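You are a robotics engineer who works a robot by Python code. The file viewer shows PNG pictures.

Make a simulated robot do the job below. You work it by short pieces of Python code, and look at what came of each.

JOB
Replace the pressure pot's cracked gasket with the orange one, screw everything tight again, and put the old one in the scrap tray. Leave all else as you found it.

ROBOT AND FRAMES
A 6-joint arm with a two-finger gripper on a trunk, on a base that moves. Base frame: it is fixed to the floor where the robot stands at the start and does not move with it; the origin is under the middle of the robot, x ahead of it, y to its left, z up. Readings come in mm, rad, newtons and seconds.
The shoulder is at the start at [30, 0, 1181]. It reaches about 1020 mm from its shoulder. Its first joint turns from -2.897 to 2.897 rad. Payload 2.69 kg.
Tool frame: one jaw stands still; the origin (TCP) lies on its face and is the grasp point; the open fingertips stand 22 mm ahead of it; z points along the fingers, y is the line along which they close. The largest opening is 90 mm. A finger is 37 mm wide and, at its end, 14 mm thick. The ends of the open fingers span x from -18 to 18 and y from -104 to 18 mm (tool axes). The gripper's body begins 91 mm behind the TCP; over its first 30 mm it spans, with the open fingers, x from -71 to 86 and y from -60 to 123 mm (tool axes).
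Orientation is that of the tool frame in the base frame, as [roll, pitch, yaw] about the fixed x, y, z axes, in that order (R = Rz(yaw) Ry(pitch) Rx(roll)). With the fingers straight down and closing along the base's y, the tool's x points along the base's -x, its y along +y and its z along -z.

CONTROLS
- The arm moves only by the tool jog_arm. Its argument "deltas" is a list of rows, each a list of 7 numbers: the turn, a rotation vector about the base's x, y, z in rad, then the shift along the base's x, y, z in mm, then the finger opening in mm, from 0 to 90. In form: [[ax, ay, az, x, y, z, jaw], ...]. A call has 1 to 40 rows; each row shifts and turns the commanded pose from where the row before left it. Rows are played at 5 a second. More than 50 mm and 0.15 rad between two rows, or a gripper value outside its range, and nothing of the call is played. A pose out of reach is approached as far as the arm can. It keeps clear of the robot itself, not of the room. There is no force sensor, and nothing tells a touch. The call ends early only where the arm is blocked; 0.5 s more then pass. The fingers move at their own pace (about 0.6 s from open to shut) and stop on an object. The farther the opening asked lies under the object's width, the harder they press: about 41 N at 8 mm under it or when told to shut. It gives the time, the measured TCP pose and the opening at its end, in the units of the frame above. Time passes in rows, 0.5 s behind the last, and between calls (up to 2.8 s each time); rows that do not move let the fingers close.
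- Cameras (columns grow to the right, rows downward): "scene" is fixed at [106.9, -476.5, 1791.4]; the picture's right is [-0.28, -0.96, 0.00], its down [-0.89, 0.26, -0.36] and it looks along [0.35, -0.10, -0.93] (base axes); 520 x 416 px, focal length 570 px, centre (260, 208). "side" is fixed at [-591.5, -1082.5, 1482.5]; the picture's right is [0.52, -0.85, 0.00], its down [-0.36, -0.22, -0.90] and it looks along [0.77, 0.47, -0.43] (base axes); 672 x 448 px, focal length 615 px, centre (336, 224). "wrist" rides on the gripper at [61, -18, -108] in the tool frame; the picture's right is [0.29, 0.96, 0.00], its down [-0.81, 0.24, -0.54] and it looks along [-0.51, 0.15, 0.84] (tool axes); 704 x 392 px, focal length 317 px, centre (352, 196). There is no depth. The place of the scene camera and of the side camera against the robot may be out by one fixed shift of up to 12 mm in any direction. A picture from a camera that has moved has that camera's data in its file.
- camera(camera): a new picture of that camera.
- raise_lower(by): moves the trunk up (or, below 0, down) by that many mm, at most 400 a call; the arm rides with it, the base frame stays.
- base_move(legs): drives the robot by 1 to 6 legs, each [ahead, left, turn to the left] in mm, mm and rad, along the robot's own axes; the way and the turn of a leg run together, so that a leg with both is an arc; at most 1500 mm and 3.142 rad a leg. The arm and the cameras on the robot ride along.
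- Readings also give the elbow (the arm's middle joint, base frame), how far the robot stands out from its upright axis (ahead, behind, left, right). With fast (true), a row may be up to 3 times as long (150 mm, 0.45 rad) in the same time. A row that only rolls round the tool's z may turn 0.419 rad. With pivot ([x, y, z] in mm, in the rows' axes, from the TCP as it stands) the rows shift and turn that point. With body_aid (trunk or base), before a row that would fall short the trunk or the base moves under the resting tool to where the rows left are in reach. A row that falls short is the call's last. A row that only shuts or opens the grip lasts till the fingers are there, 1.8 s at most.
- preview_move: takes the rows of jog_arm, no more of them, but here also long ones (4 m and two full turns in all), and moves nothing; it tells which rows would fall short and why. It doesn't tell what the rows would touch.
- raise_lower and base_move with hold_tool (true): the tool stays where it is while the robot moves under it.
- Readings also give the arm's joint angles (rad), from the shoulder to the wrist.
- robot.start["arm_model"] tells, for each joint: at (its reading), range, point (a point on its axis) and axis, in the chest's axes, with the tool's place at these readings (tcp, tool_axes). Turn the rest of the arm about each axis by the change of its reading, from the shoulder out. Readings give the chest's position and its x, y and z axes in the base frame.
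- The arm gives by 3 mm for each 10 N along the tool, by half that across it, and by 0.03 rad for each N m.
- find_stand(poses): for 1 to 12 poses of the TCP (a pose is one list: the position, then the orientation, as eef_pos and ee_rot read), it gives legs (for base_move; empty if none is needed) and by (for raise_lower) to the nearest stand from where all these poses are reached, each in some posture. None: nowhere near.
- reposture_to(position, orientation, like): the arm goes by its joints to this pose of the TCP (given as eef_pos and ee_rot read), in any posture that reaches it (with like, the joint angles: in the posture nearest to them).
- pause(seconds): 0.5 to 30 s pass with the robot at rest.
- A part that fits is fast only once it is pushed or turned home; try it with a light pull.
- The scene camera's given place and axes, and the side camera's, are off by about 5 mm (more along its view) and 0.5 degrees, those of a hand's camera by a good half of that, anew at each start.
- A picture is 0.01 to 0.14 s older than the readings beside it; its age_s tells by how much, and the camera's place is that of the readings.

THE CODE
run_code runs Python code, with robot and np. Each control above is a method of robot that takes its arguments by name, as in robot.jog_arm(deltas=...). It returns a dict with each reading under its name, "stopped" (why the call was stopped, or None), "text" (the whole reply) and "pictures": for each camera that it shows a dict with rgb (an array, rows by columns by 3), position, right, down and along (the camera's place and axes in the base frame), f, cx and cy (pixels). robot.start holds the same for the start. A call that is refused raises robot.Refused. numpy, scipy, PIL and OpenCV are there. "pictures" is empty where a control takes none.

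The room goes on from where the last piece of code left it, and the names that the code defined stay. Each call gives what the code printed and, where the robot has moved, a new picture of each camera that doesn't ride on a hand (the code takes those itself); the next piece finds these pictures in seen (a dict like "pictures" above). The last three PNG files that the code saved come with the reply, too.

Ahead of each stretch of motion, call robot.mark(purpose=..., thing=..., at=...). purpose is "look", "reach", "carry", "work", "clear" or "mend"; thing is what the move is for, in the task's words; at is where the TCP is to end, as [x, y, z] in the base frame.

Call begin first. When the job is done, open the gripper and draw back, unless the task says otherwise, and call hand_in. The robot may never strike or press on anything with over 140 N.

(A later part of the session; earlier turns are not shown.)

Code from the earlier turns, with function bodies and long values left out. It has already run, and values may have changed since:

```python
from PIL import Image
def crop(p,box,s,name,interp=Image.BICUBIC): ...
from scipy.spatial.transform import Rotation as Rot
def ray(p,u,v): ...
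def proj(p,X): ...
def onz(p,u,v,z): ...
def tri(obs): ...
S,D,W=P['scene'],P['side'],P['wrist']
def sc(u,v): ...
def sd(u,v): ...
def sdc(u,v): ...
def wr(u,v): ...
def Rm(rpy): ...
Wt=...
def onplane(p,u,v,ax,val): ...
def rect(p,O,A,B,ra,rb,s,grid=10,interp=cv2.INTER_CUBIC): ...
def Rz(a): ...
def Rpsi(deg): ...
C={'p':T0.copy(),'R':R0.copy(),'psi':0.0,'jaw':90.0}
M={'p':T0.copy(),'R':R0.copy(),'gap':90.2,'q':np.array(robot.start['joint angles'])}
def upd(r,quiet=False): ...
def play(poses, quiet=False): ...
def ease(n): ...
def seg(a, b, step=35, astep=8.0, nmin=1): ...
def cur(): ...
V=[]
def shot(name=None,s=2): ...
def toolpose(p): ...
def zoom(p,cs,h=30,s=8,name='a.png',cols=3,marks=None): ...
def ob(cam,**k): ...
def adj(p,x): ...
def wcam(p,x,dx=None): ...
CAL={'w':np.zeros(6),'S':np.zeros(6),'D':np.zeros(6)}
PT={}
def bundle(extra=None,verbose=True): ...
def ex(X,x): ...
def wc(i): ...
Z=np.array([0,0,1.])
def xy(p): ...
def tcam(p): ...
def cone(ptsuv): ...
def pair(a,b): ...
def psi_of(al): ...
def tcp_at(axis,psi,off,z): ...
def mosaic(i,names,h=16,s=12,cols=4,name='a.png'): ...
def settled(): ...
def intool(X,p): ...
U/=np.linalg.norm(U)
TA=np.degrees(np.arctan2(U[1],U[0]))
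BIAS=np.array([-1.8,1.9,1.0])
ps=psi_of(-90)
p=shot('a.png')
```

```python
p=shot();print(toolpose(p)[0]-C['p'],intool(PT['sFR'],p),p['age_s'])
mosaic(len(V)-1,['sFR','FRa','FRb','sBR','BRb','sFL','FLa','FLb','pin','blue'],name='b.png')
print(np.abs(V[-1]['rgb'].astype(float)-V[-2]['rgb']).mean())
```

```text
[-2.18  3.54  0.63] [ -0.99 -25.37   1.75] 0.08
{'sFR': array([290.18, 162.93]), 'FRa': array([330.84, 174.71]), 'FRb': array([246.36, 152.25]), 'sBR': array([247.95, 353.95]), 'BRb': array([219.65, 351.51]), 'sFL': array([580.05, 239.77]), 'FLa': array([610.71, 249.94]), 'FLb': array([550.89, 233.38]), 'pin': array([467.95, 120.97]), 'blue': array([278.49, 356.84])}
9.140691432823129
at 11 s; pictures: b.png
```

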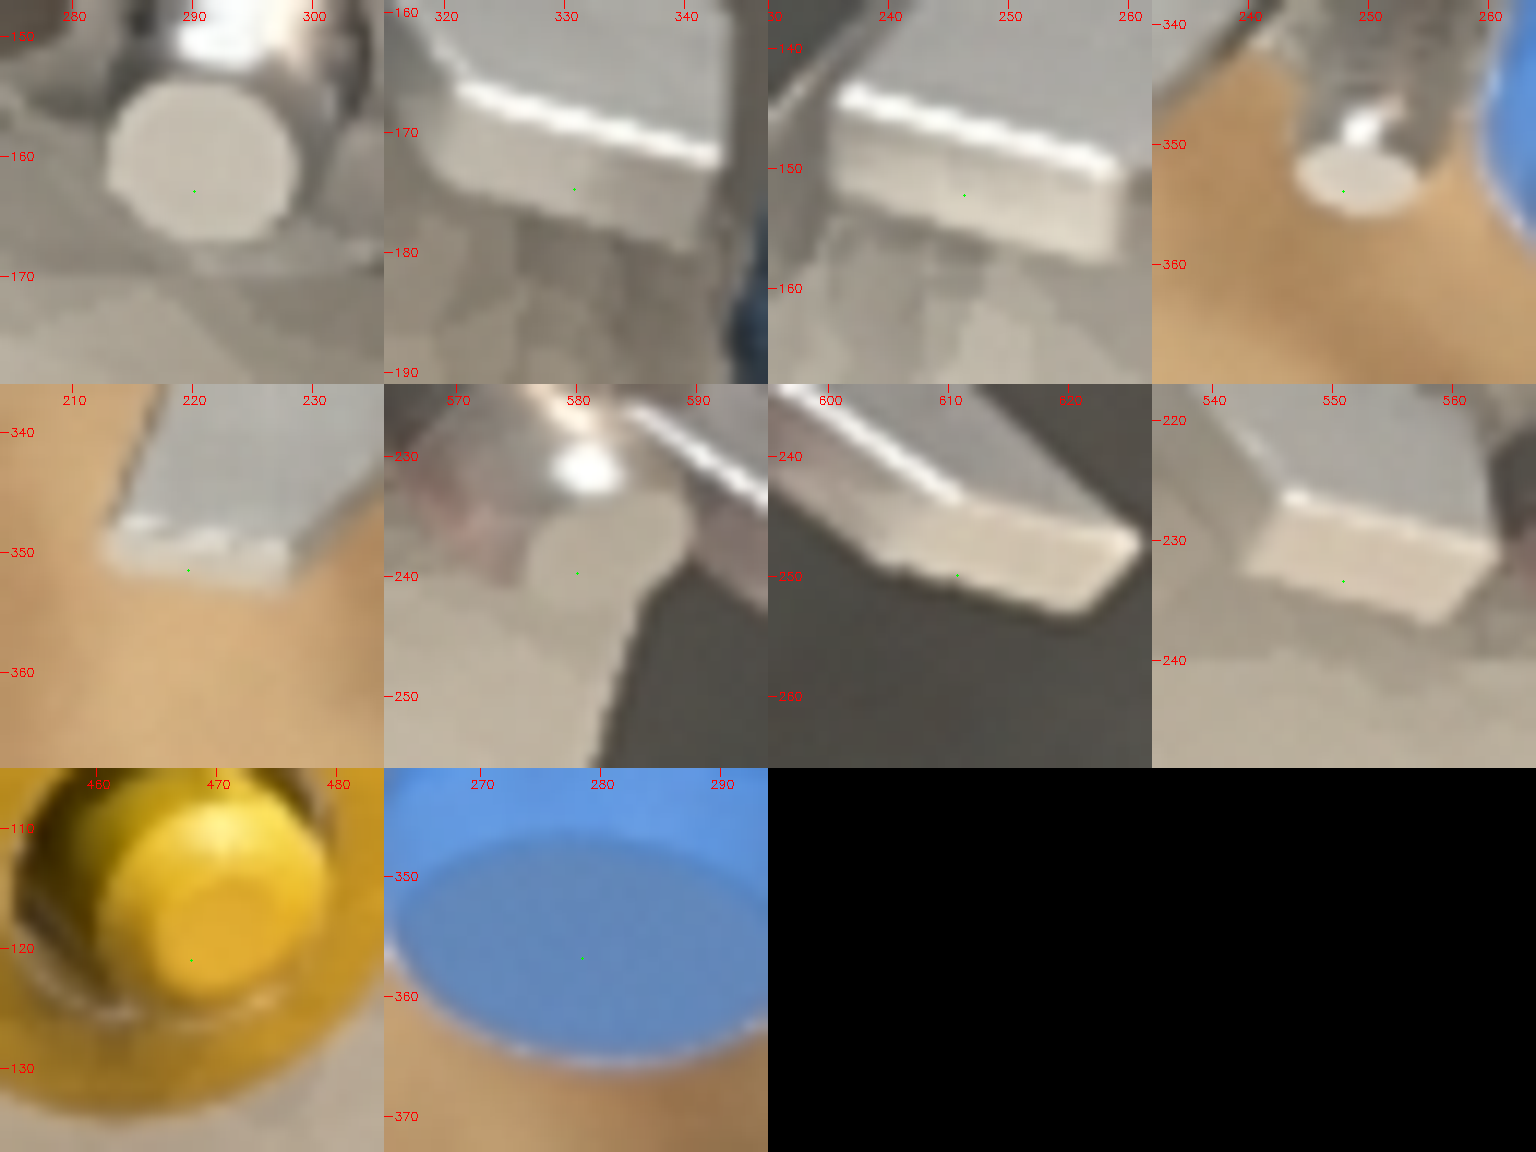

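```python
i=len(V)-1
ob(i,sFR=(290.9,160.3),FRa=(331,173.1),FRb=(247.3,150.7),sBR=(249.2,352.9),BRb=(220.8,350.4),sFL=(582.6,238),FLa=(613.6,248),FLb=(553,231.2),pin=(469.9,119.1),blue=(279.8,355.6))
s=bundle(ex,verbose=False);print(CAL['w'],PT['sFR'])
def tpt(u,v,z): return onplane(adj(Wt,CAL['w']),u,v,2,z)
zt=intool(PT['FRa'],V[i])[2];print(zt,tpt(290.9,160.3,intool(PT['sFR'],V[i])[2]),tpt(342.5,175.8,zt),tpt(235.2,147.6,zt))
robot.mark(purpose='work',thing='front right wing nut',at=[256,-410,989])
p1=C['p']-C['R'][:,1]*4.4
play([(C['p']-C['R'][:,1]*2.2,C['psi'],48),(p1,C['psi'],44),(p1,C['psi'],28)]);p=shot('a.png');print(toolpose(p)[0]-C['p'],intool(PT['sFR'],p))
```

```text
[-1.76  0.32 -0.4   0.    0.   -0.01] [ 247.95 -429.31  986.98]
-0.1974828404445835 [  0.01 -25.51   1.57] [ 0.26 -4.87 -0.2 ] [  0.01 -46.13  -0.2 ]
t12.0 pos [ 257.1 -410.7  989.3] psi -23.0 err [-0.67  2.41  1.3 ] rot err(deg) [ 0.14  0.25 -0.05] gap 40.3 q1 1.07 q7 -0.66 
[-1.94  3.69  0.64] [ -0.54 -21.4    1.56]
at 12 s; pictures: scene, side, a.png
```

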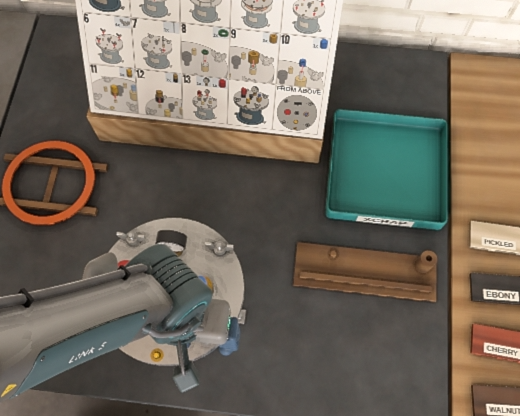

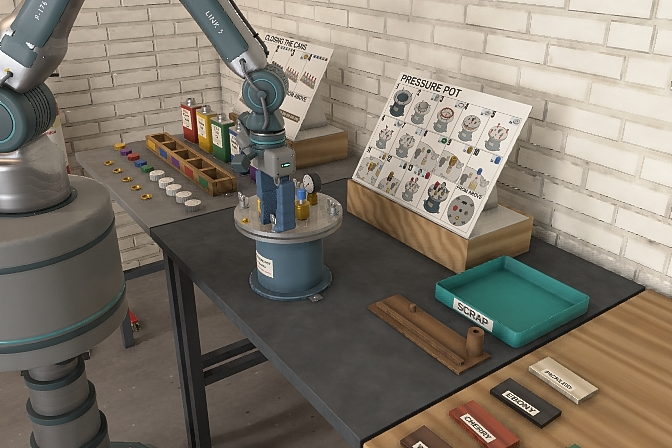

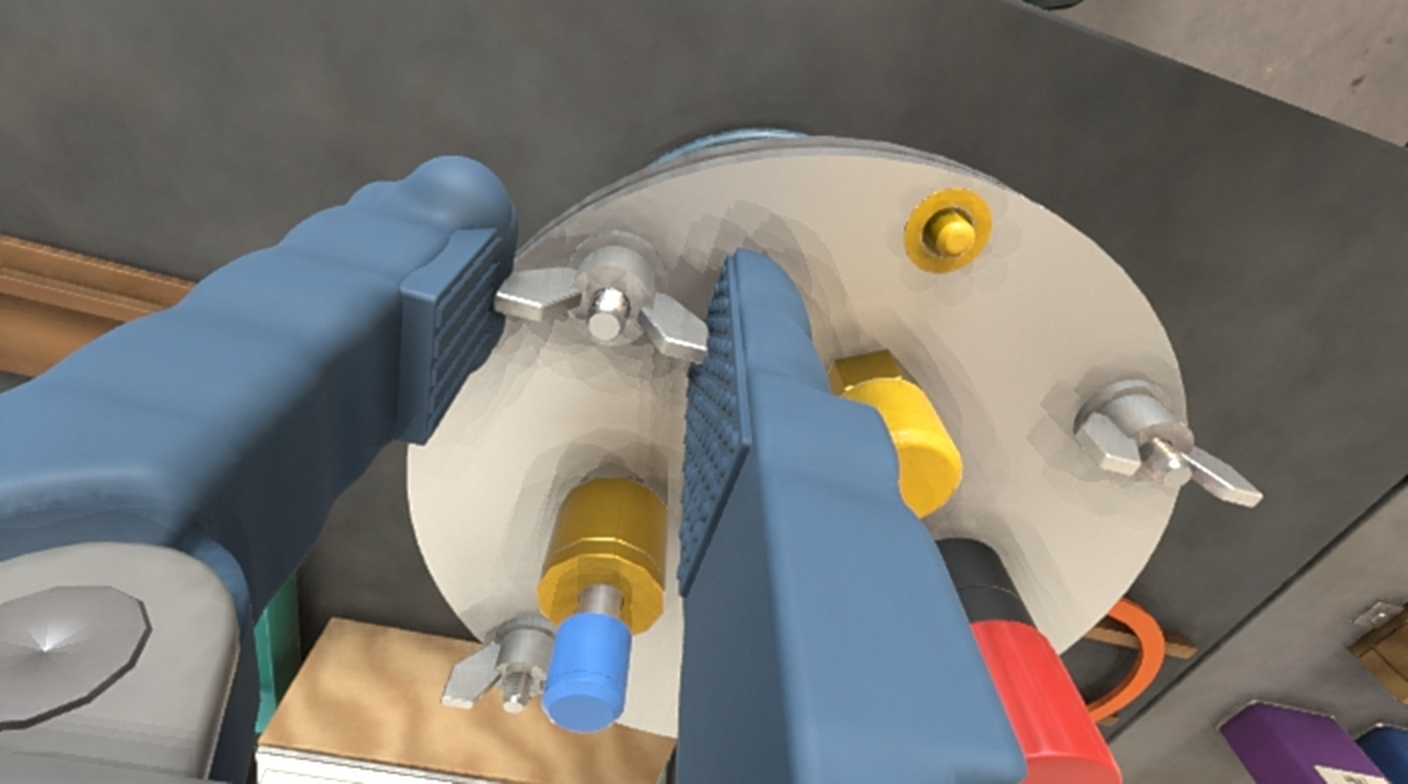

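```python
OFF=20.8
def turn_path(dpsi,dz=0,astep=8.3,off=None,jaw=None,start=None,dxy=(0,0)):
    p0,ps0,j0=start or cur();off=OFF if off is None else off
    ax=p0-Rpsi(ps0)[:,1]*off
    n=1
    while np.diff(np.r_[0,ease(n)]).max()*abs(dpsi)>astep:n+=1
    return [(ax+Rpsi(ps0+t*dpsi)[:,1]*off+np.array([dxy[0]*t,dxy[1]*t,dz*t]),ps0+t*dpsi,j0 if jaw is None else jaw) for t in ease(n)]
play(turn_path(65,dz=0.4,astep=7));p=shot('a.png');print(toolpose(p)[0]-C['p'],intool(PT['sFR'],p))
mosaic(len(V)-1,['sFR','sBR','sBL','sFL','pin','blue','yel','knob'],name='b.png')
crop(robot.camera(camera='side')['pictures']['side'],(225,135,355,255),9,'c.png',Image.LANCZOS)
```

```text
t14.5 pos [ 234.5 -416.   989.1] psi 42.0 err [-1.23  0.82  0.7 ] rot err(deg) [-0.08 -0.22 -0.18] gap 40.3 q1 1.11 q7 -1.85 
[-2.11  2.14  0.24] [ -0.85 -20.47   1.67]
{'sFR': array([303.28, 165.56]), 'sBR': array([ -2.85, 204.76]), 'sBL': array([148.68, 373.17]), 'sFL': array([351.96, 357.7 ]), 'pin': array([390.22, 250.63]), 'blue': array([101.49, 280.97]), 'yel': array([306.6 , 303.77]), 'knob': array([196.11, 318.24])}
at 15 s; pictures: scene, side, a.png, b.png, c.png
```

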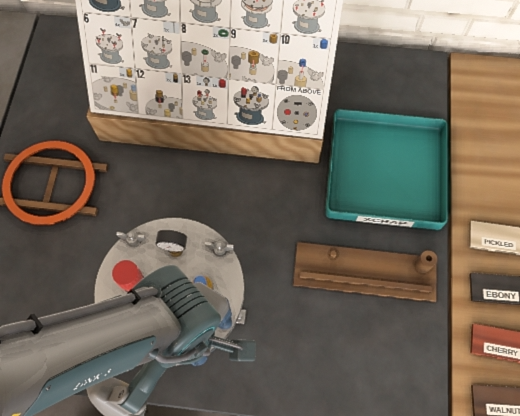

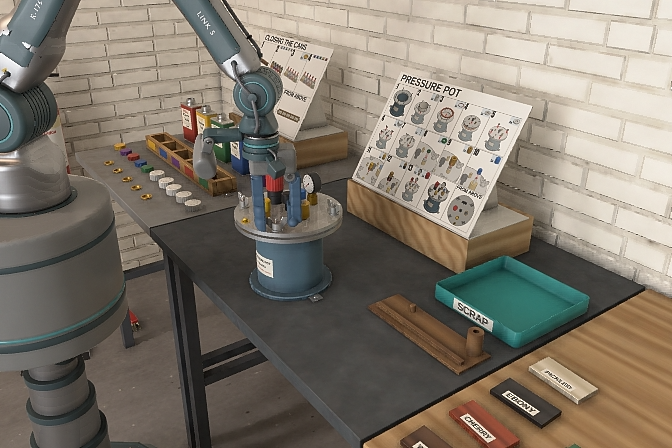

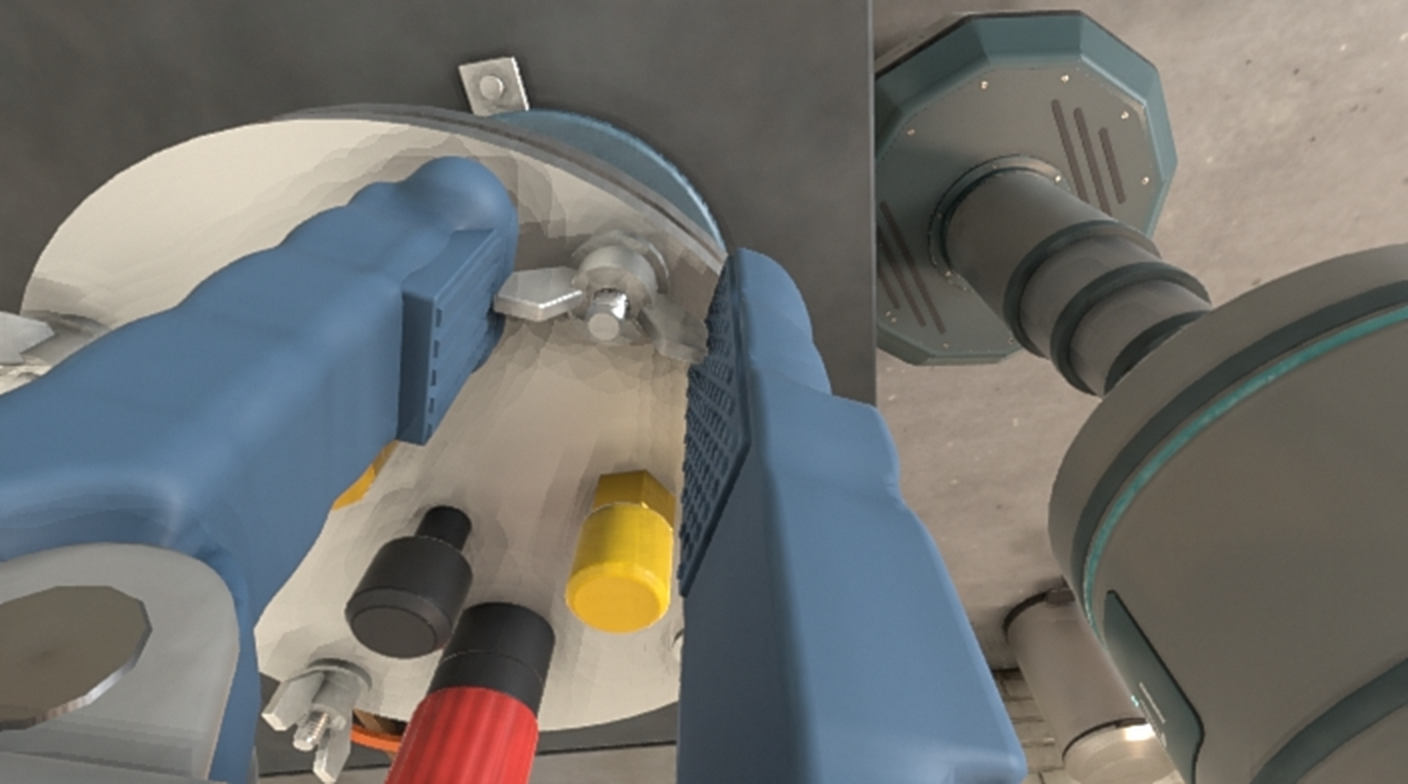

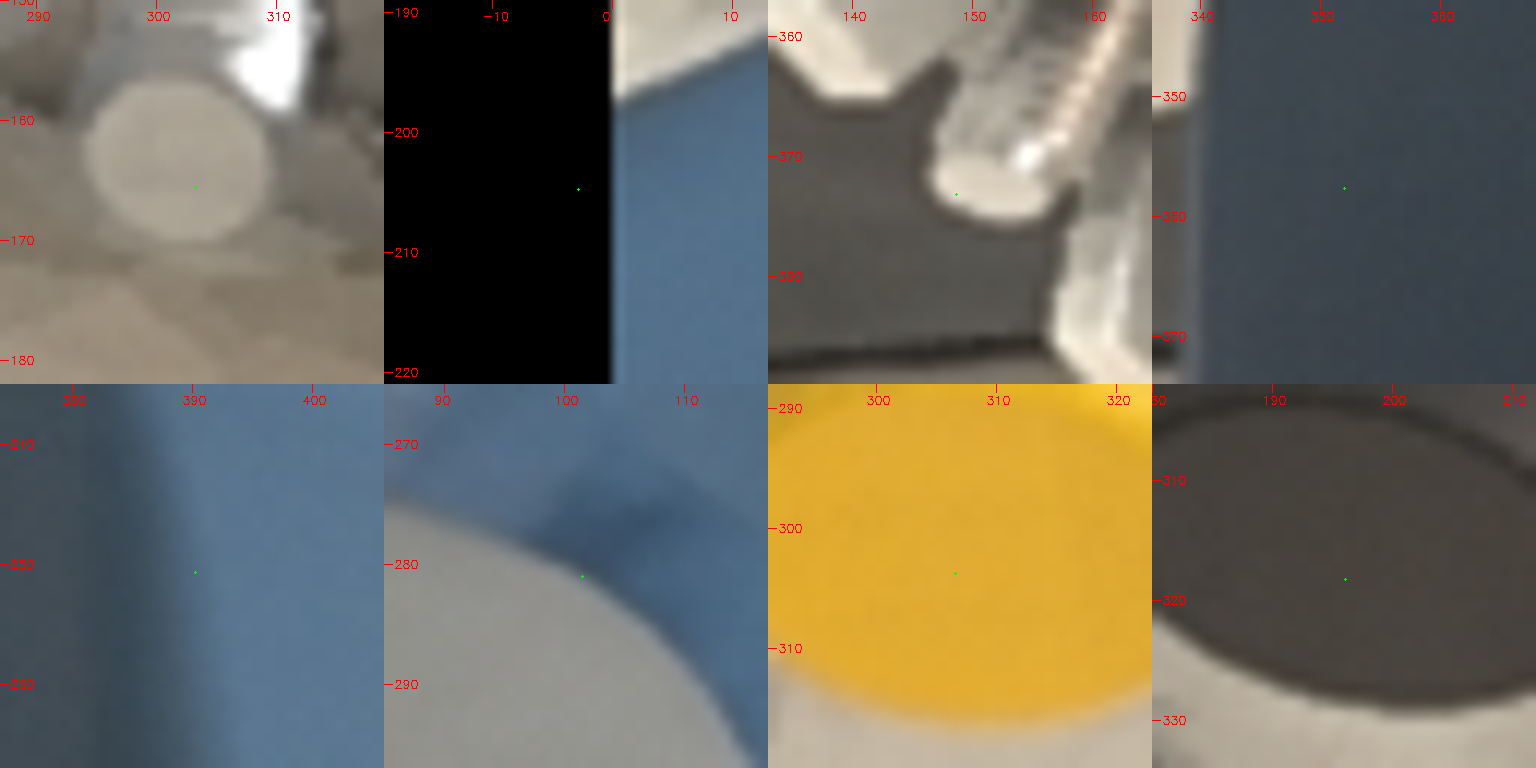

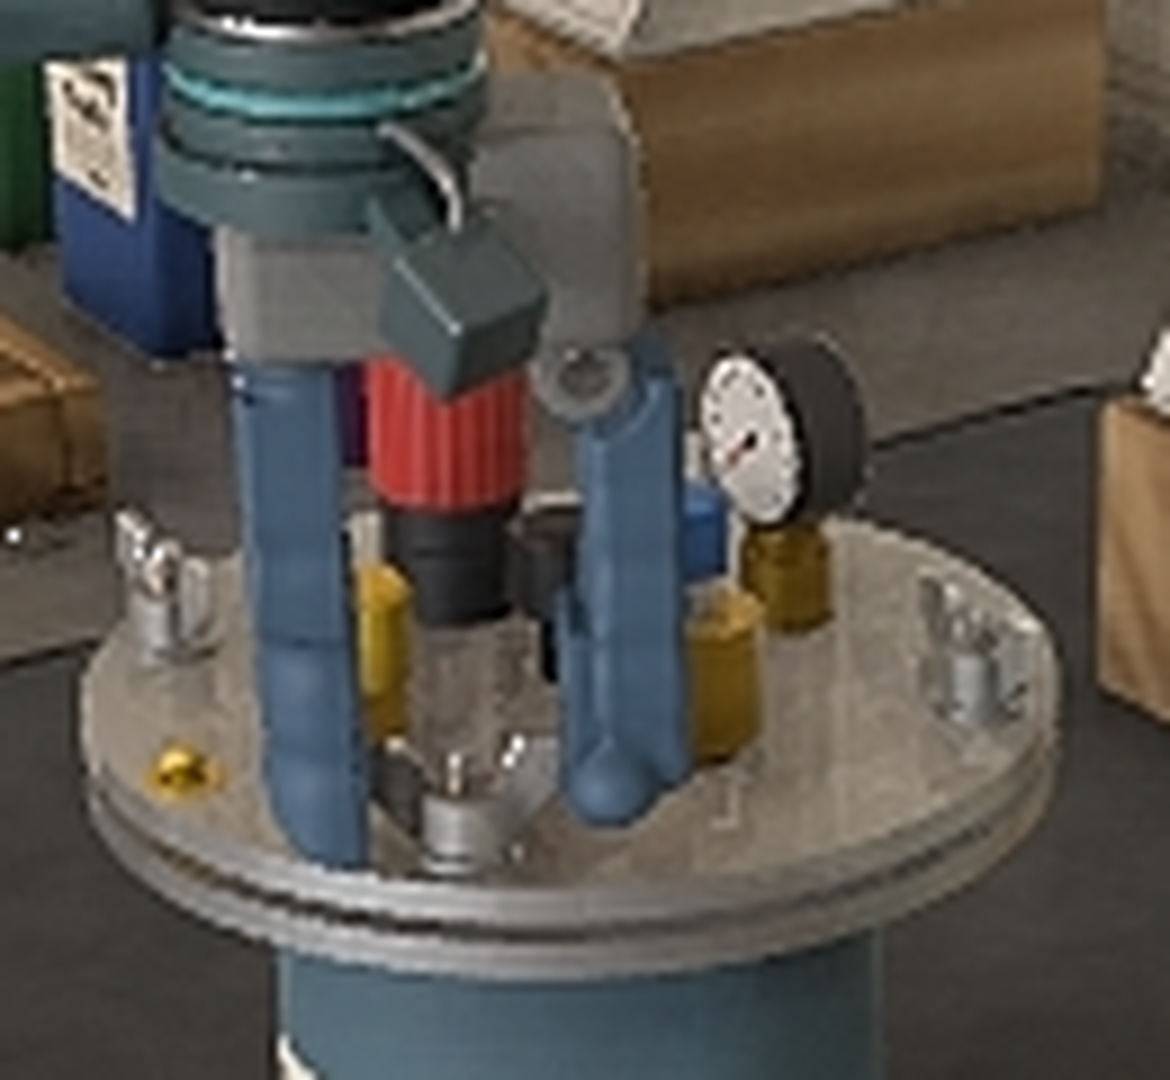

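```python
i=len(V)-1
ob(i,sFR=(301.8,163.2),sBL=(151.5,372.6),yel=(308.5,302.3,0.8),knob=(196.8,316.8,0.8),clamp=(245.5,43.3,1))
s=bundle(ex,verbose=False);print(CAL,PT['sFR'],PT['yel'])
def sidetool(p,img):
    Dc=adj(D,CAL['D']);T,R=toolpose(p)
    Dt=dict(Dc);Dt['position']=R.T@(Dc['position']-T)
    for k in('right','down','along'):Dt[k]=R.T@Dc[k]
    Dt['rgb']=img;return Dt
acc=np.mean([robot.camera(camera='side')['pictures']['side']['rgb'].astype(float) for k in range(4)],0).astype(np.uint8)
Dt=sidetool(V[i],acc);print(Dt['position'])
Image.fromarray(np.hstack([rect(Dt,[x,0,0],[0,1,0],[0,0,1],(-90,40),(-110,40),6.5) for x in(17,0)])).save('a.png')
Image.fromarray(rect(tcam(V[i]),[15,0,0],[0,1,0],[0,0,1],(-90,30),(-100,40),7)).save('b.png')
```

```text
{'w': array([-1.92,  0.49, -0.32,  0.  ,  0.  , -0.01]), 'S': array([-0.05,  2.96, -0.74,  0.01, -0.  , -0.  ]), 'D': array([-0.71,  1.71, -3.96, -0.  ,  0.  ,  0.  ])} [ 248.18 -429.64  986.33] [ 283.8  -373.35  998.68]
[1056.19   57.53 -496.83]
at 15 s; pictures: a.png, b.png
```

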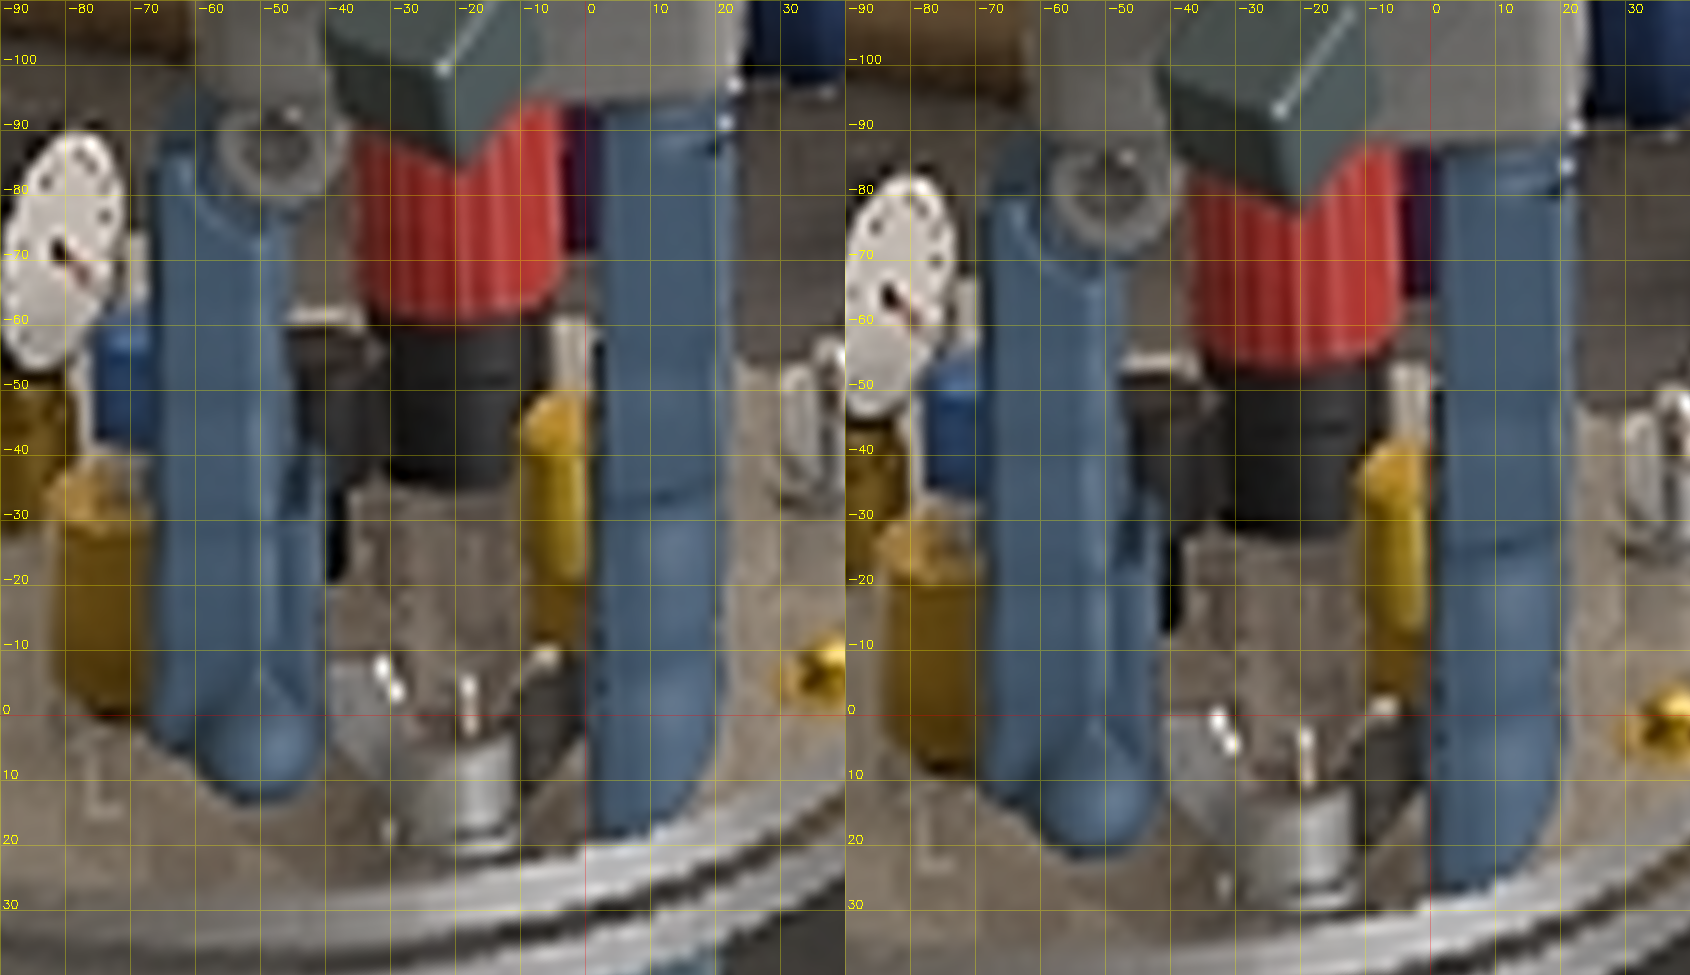

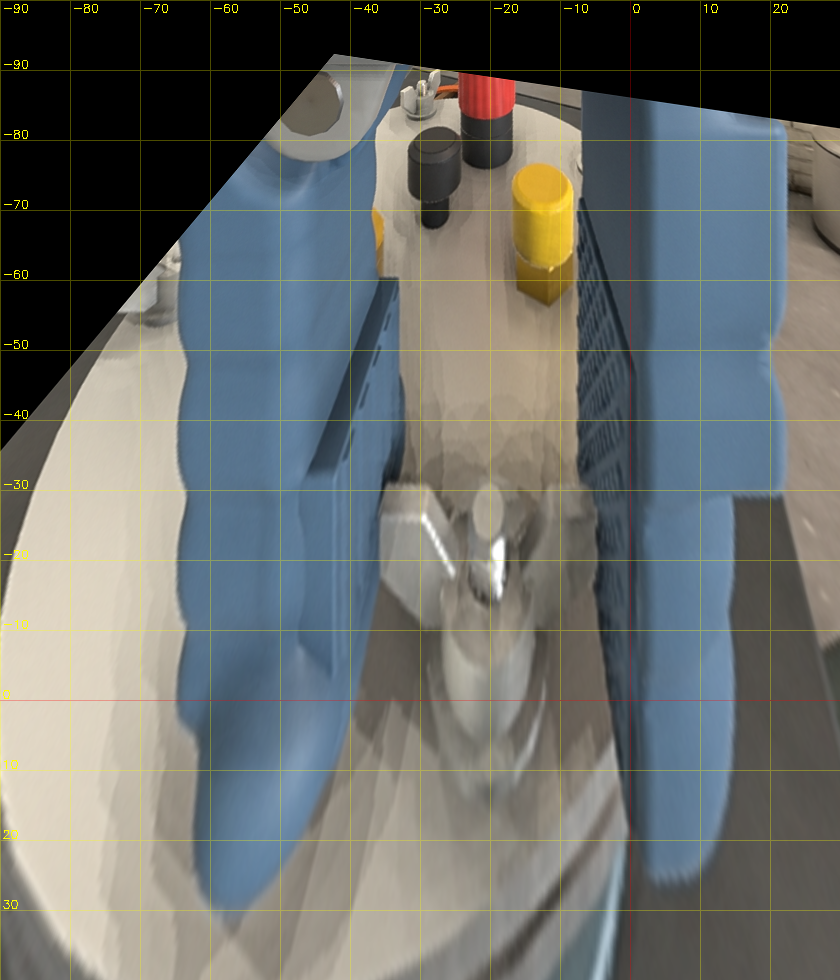

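```python
PC=sum(PT[n] for n in('sFR','sBR','sFL','sBL'))/4
U=PT['sBR']-PT['sFR'];U[2]=0;U/=np.linalg.norm(U);VV=np.array([-U[1],U[0],0]);TA=np.degrees(np.arctan2(U[1],U[0]))
def tb(p): d=np.asarray(p)-xy(PC);return np.stack([d@U,d@VV,d[...,2]],-1)
def bt(u,v,z): return xy(PC)+u*U+v*VV+z*Z
for n in PT: print(n,tb(PT[n]),end='; ')
def finger_pts(g):
    pts=[]
    for z in np.arange(-90,22.1,4):
        for x in np.linspace(-17.5,17.5,11):
            yo=22.5 if z<-29 else 14+7*np.sqrt(max(0,1-(x/17.5)**2))
            pts+= [(x,0,z),(x,yo,z)]
        pts+=[(sx*17.5,y,z) for sx in(-1,1) for y in(5,10)]
    m=[]
    for z in np.arange(-87,11,4):
        m+=[(x,-66,z) for x in np.linspace(-14,14,7)]+[(sx*17,y,z) for sx in(-1,1) for y in(-63,-56,-49)]
        if z>-30: m+=[(x,-41.5,z) for x in np.linspace(-14,14,7)]
    for a in np.linspace(0,2*np.pi,16,endpoint=False):
        m+=[(x,-50.5+9.3*np.cos(a),6.5+9.3*np.sin(a)) for x in np.linspace(-13,13,5)]
    m+=[(22,-50.5,6.5),(-22,-50.5,6.5)]
    m=np.array(m,float);h=np.array([0,-47,-87.])
    m=(m-h)@Rot.from_euler('x',(g-40.3)/103).as_matrix().T+h
    return np.array(pts,float),m
def dcyl(Q,u,v,r,zt):
    a=np.hypot(Q[:,0]-u,Q[:,1]-v)-r;b=Q[:,2]-zt
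    return np.where((a>0)&(b>0),np.hypot(a,b),np.maximum(a,b)).min()
def dgauge(Q):
    a=np.hypot(Q[:,1],Q[:,2]-1008.7)-21.5;b=np.abs(Q[:,0]-58)-10.5
    return np.where((a>0)&(b>0),np.hypot(a,b),np.maximum(a,b)).min()
def clear(path,bias=np.zeros(3),gap=None):
    out={}
    for ps in path:
        f,m=finger_pts(gap or max(ps[2],40.3));Q=tb(np.vstack([f,m])@Rpsi(ps[1]).T+ps[0]+bias)
        d={'gland':dcyl(Q,0,-52,15.5,999),'blue':dcyl(Q,0,-52,8.5,1024.5),'red':dcyl(Q,0.5,52.3,16.5,1026.5),'yel':dcyl(Q,-55.5,0,12,998.7),'gauge':dgauge(Q),'knob':dcyl(Q,0,0,12,1000.5)}
        for k in d: out[k]=min(out.get(k,99),round(float(d[k]),1))
    return out
print();print(finger_pts(51.6)[1][:,1].min())
Image.fromarray(rect(wc(2),bt(48.1,0,1008.7),VV,-Z,(-30,30),(-30,30),12,grid=5)).save('b.png')
def back_path(ax,ps0,dpsi,z0,z1,astep=16,g=51,cl=3.6):
    # open, swing round the resting wings, end open and centred
    path=[(tcp_at(ax,ps0,OFF+1.2,z0),ps0,g),(tcp_at(ax,ps0,OFF+cl,z0),ps0,g)]
    n=1
    while np.diff(np.r_[0,ease(n)]).max()*abs(dpsi)>astep:n+=1
    for t in ease(n):
        th=np.radians(t*dpsi);off=max(20.5,OFF*abs(np.cos(th))+2*abs(np.sin(th))+cl)
        path.append((tcp_at(ax,ps0+t*dpsi,off,z0+t*(z1-z0)),ps0+t*dpsi,g))
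    return path
AX=C['p']-C['R'][:,1]*OFF;BIAS=xy(PT['sFR']-AX)+0.6*Z;print(AX,BIAS)
path=back_path(AX,C['psi'],-180,C['p'][2],C['p'][2])
print(len(path),clear(path,BIAS))
try: play(path)
except robot.Refused as e:
    print('refused',e)
p=shot('a.png');print(toolpose(p)[0]-C['p'],intool(PT['sFR'],p))
```

```text
BLb [ 64.54  48.95 989.16]; BRa [ 66.53 -50.27 987.57]; BRb [ 66.61 -82.7  987.6 ]; FLa [-64.81  85.13 985.6 ]; FLb [-66.27  50.45 987.51]; FRa [-66.8  -50.13 988.37]; FRb [-66.84 -82.66 988.23]; blue [   0.04  -51.95 1024.  ]; clamp [  0.62 -97.92 803.61]; h1 [ 145.56 -184.92  802.77]; h2 [  65.16 -185.08  802.09]; h3 [  64.04 -435.32  802.61]; hub [  48.57   -0.04 1008.55]; knob [  0.01   0.38 999.96]; peg [ 126.94 -249.91  816.51]; pin [-96.91   1.22 966.16]; red [   1.19   52.52 1025.79]; sBL [ 66.32  66.4  986.34]; sBR [ 66.38 -66.4  986.36]; sFL [-66.35  66.41 986.39]; sFR [-66.35 -66.4  986.33]; t1 [ 415.45 -234.99  828.49]; t2 [ 203.76 -232.01  828.34]; t3 [ 202.46 -444.45  832.01]; t4 [ 410.81 -446.88  832.86]; tc [ 596.54 -464.15  795.5 ]; tube [ 127.38 -410.25  848.41]; yel [-55.25  -0.73 998.68]; 
-76.39669683434222
[ 249.66 -432.27  988.4 ] [-1.47  2.62  0.6 ]
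15 {'gland': 8.0, 'blue': 9.9, 'red': 73.4, 'yel': 13.8, 'gauge': 73.9, 'knob': 40.1}
refused row 4 steps farther than a row can; nothing moved
[-2.11  2.14  0.24] [ -0.8  -20.87   2.33]
at 15 s; pictures: scene, side, b.png, a.png
```

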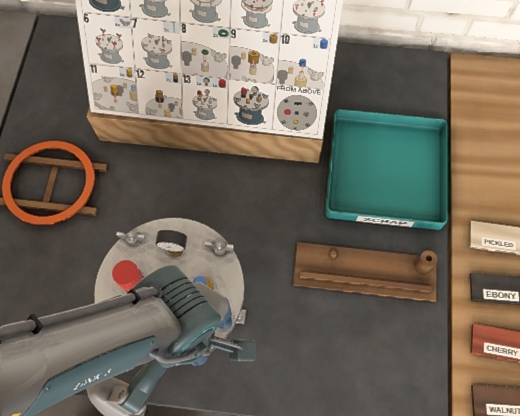

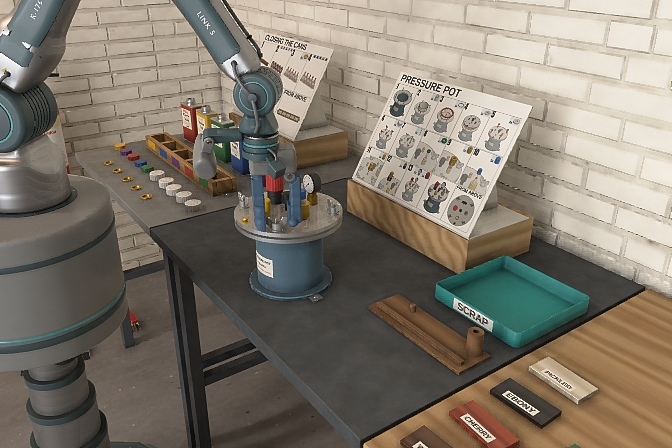

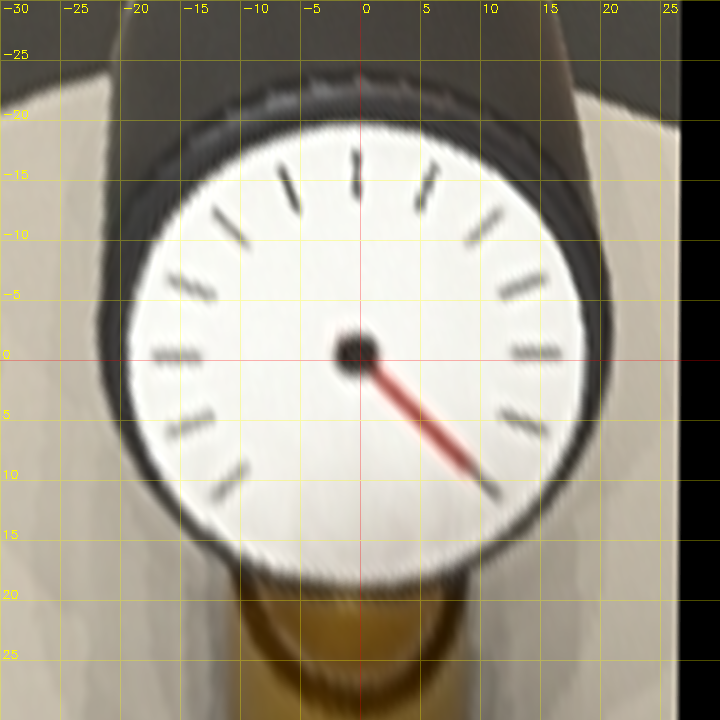

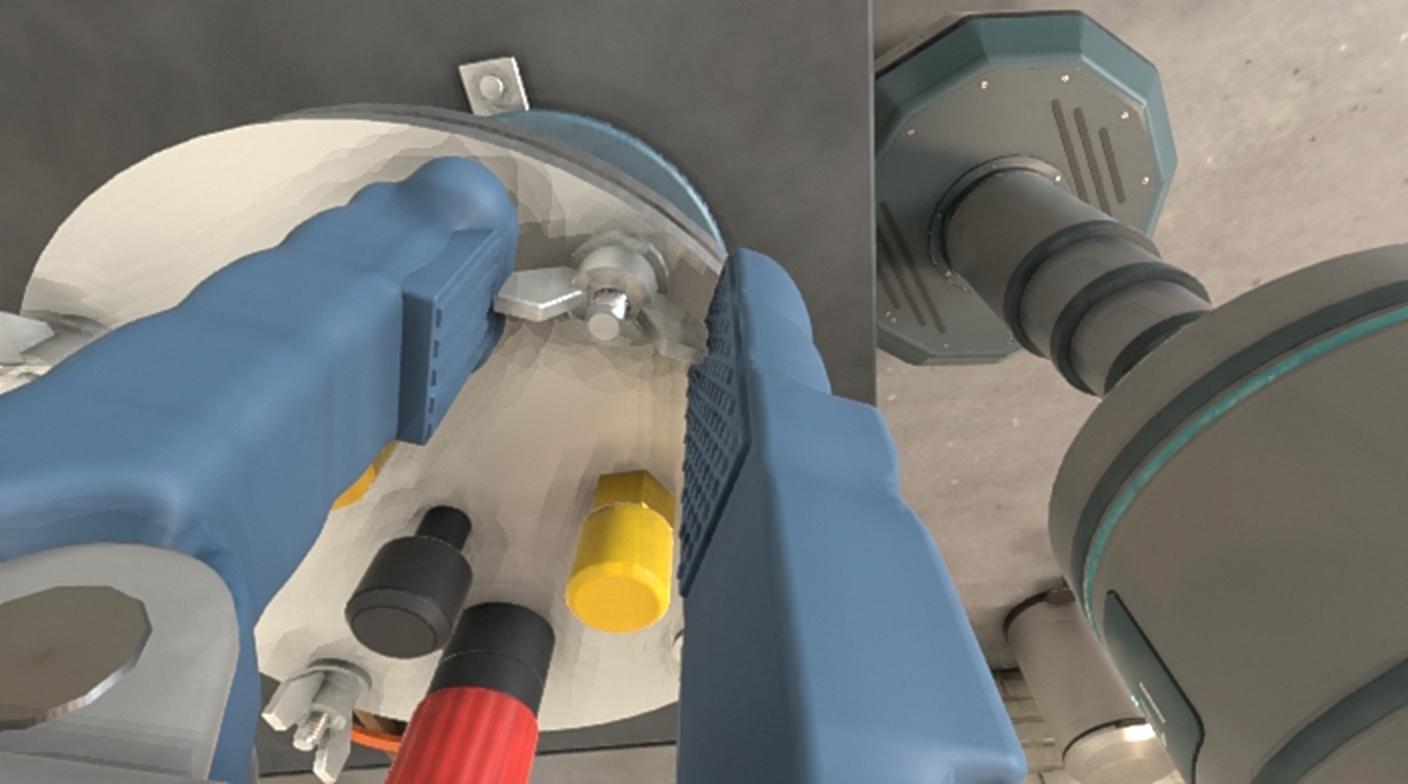

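```python
path=back_path(AX,C['psi'],-180,C['p'][2],C['p'][2],astep=8.5)
print(len(path))
play(path)
p=shot('a.png');print(toolpose(p)[0]-C['p'],intool(PT['sFR'],p))
mosaic(len(V)-1,['sFR','sBR','sBL','sFL','pin','blue','yel','knob'],name='b.png')
```

```text
25
t20.0 pos [ 265.  -448.8  990.2] psi -138.0 err [-0.99  1.59  1.8 ] rot err(deg) [0.35 0.09 0.25] gap 50.3 q1 1.09 q7 1.31 
[0.6  1.81 1.14] [ -0.81 -26.39   3.31]
{'sFR': array([288.9 , 159.45]), 'sBR': array([651.89, 114.26]), 'sBL': array([1001.93, -836.38]), 'sFL': array([  99.08, -545.24]), 'pin': array([163.41, -34.7 ]), 'blue': array([508.26, 140.52]), 'yel': array([259.23, -65.16]), 'knob': array([ 492.74, -115.9 ])}
at 20 s; pictures: scene, side, a.png, b.png
```

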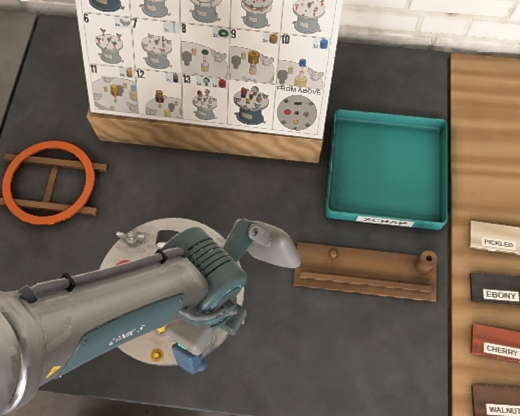

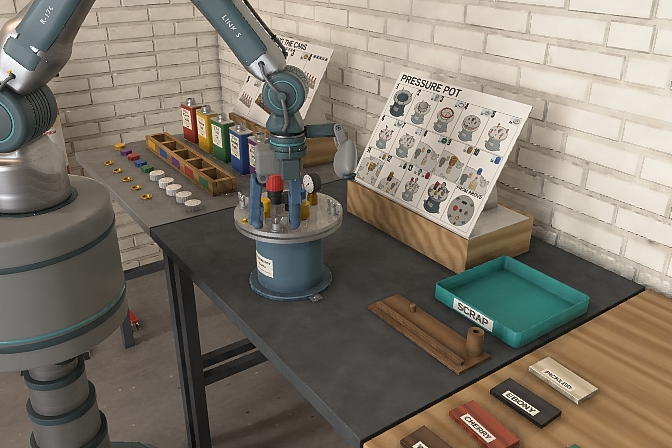

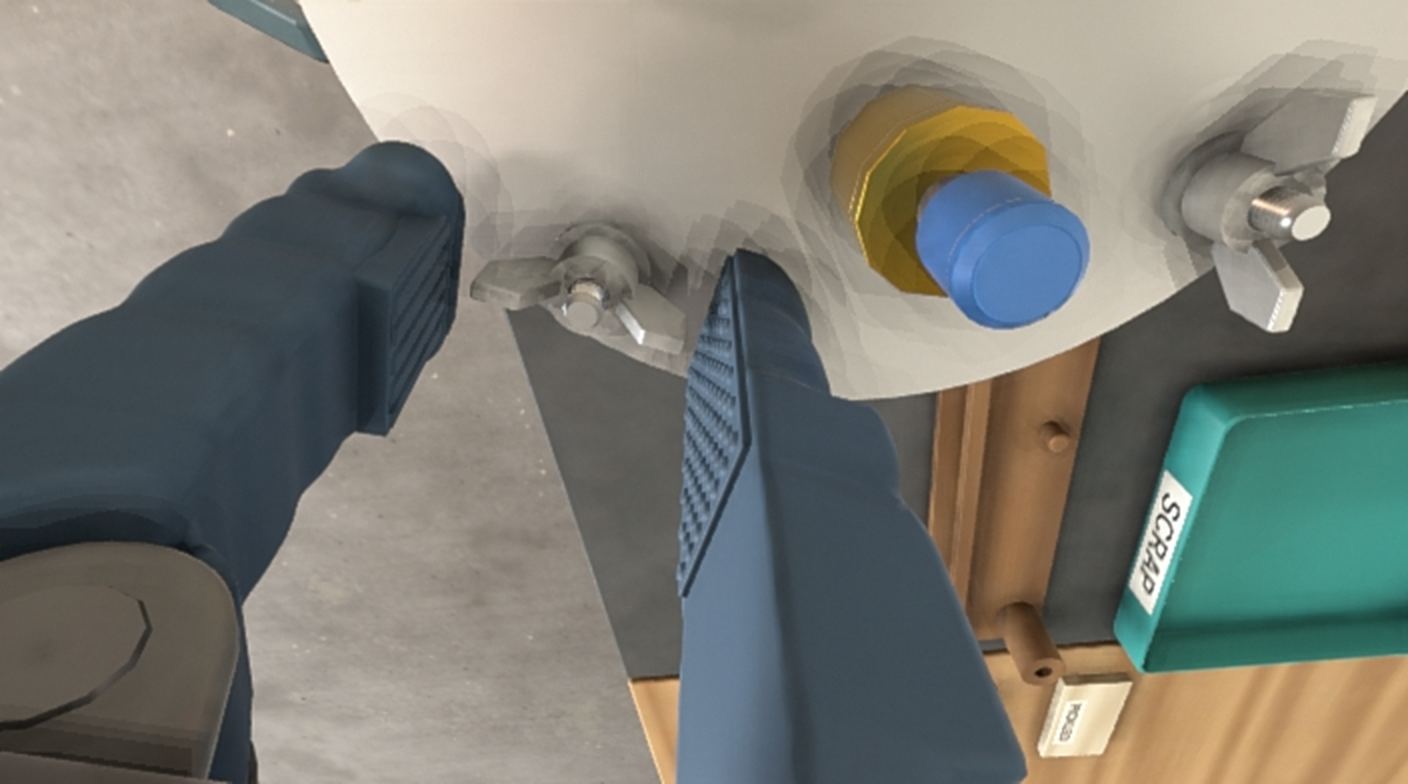

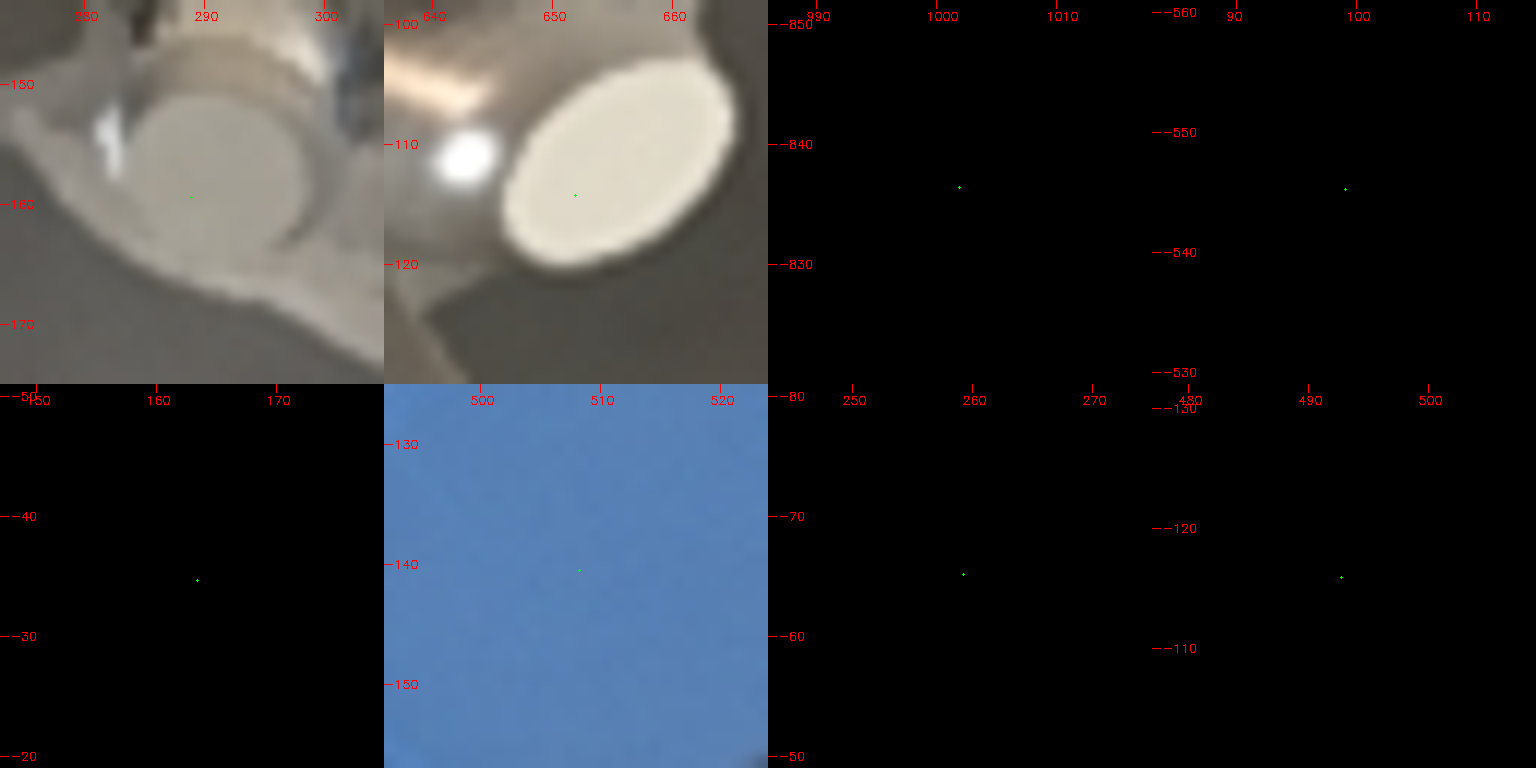

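```python
i=len(V)-1
ob(i,sFR=(291,157.5),sBR=(655.4,111.5),blue=(509.8,135.2,0.8),peg=(529,218.5,1),tube=(521,335.5,1))
s=bundle(ex,verbose=False);print(CAL['w'][:3],np.degrees(CAL['w'][3:]),PT['sFR'],np.sqrt(np.mean(s.fun**2)))
print(tpt(291,157.5,intool(PT['sFR'],V[i])[2]))
ps=C['psi'];z=C['p'][2]
g=(tcp_at(AX,ps,OFF-0.6,z-0.5),ps,28)
path=[(tcp_at(AX,ps,OFF+1,z),ps,46),(g[0],ps,43),g]
play(path)
path=turn_path(180,dz=2.0,off=OFF-0.3,astep=8.5)
play(path);p=shot('a.png');print(toolpose(p)[0]-C['p'],intool(PT['sFR'],p))
def nutzoom(ids,name='b.png'):
    Image.fromarray(np.hstack([np.array(Image.fromarray(V[j]['rgb']).crop((235,95,375,205)).resize((840,660),Image.BICUBIC)) for j in ids])).save(name)
nutzoom([8,len(V)-1])
```

```text
[-2.21  0.51 -0.26] [ 0.16  0.14 -0.33] [ 248.57 -429.68  985.99] 0.5592866908064673
[ -0.14 -25.75   3.64]
t21.1 pos [ 262.  -445.6  990.1] psi -138.0 err [-1.18  1.67  2.2 ] rot err(deg) [0.48 0.28 0.25] gap 40.5 q1 1.09 q7 1.31 
t26.0 pos [ 235.7 -413.9  992.1] psi 42.0 err [-0.03  2.92  2.2 ] rot err(deg) [ 0.15 -0.56  0.28] gap 40.5 q1 1.12 q7 -1.87 
[-0.69  3.74  0.24] [  1.27 -21.38   4.18]
at 26 s; pictures: scene, side, a.png, b.png
```

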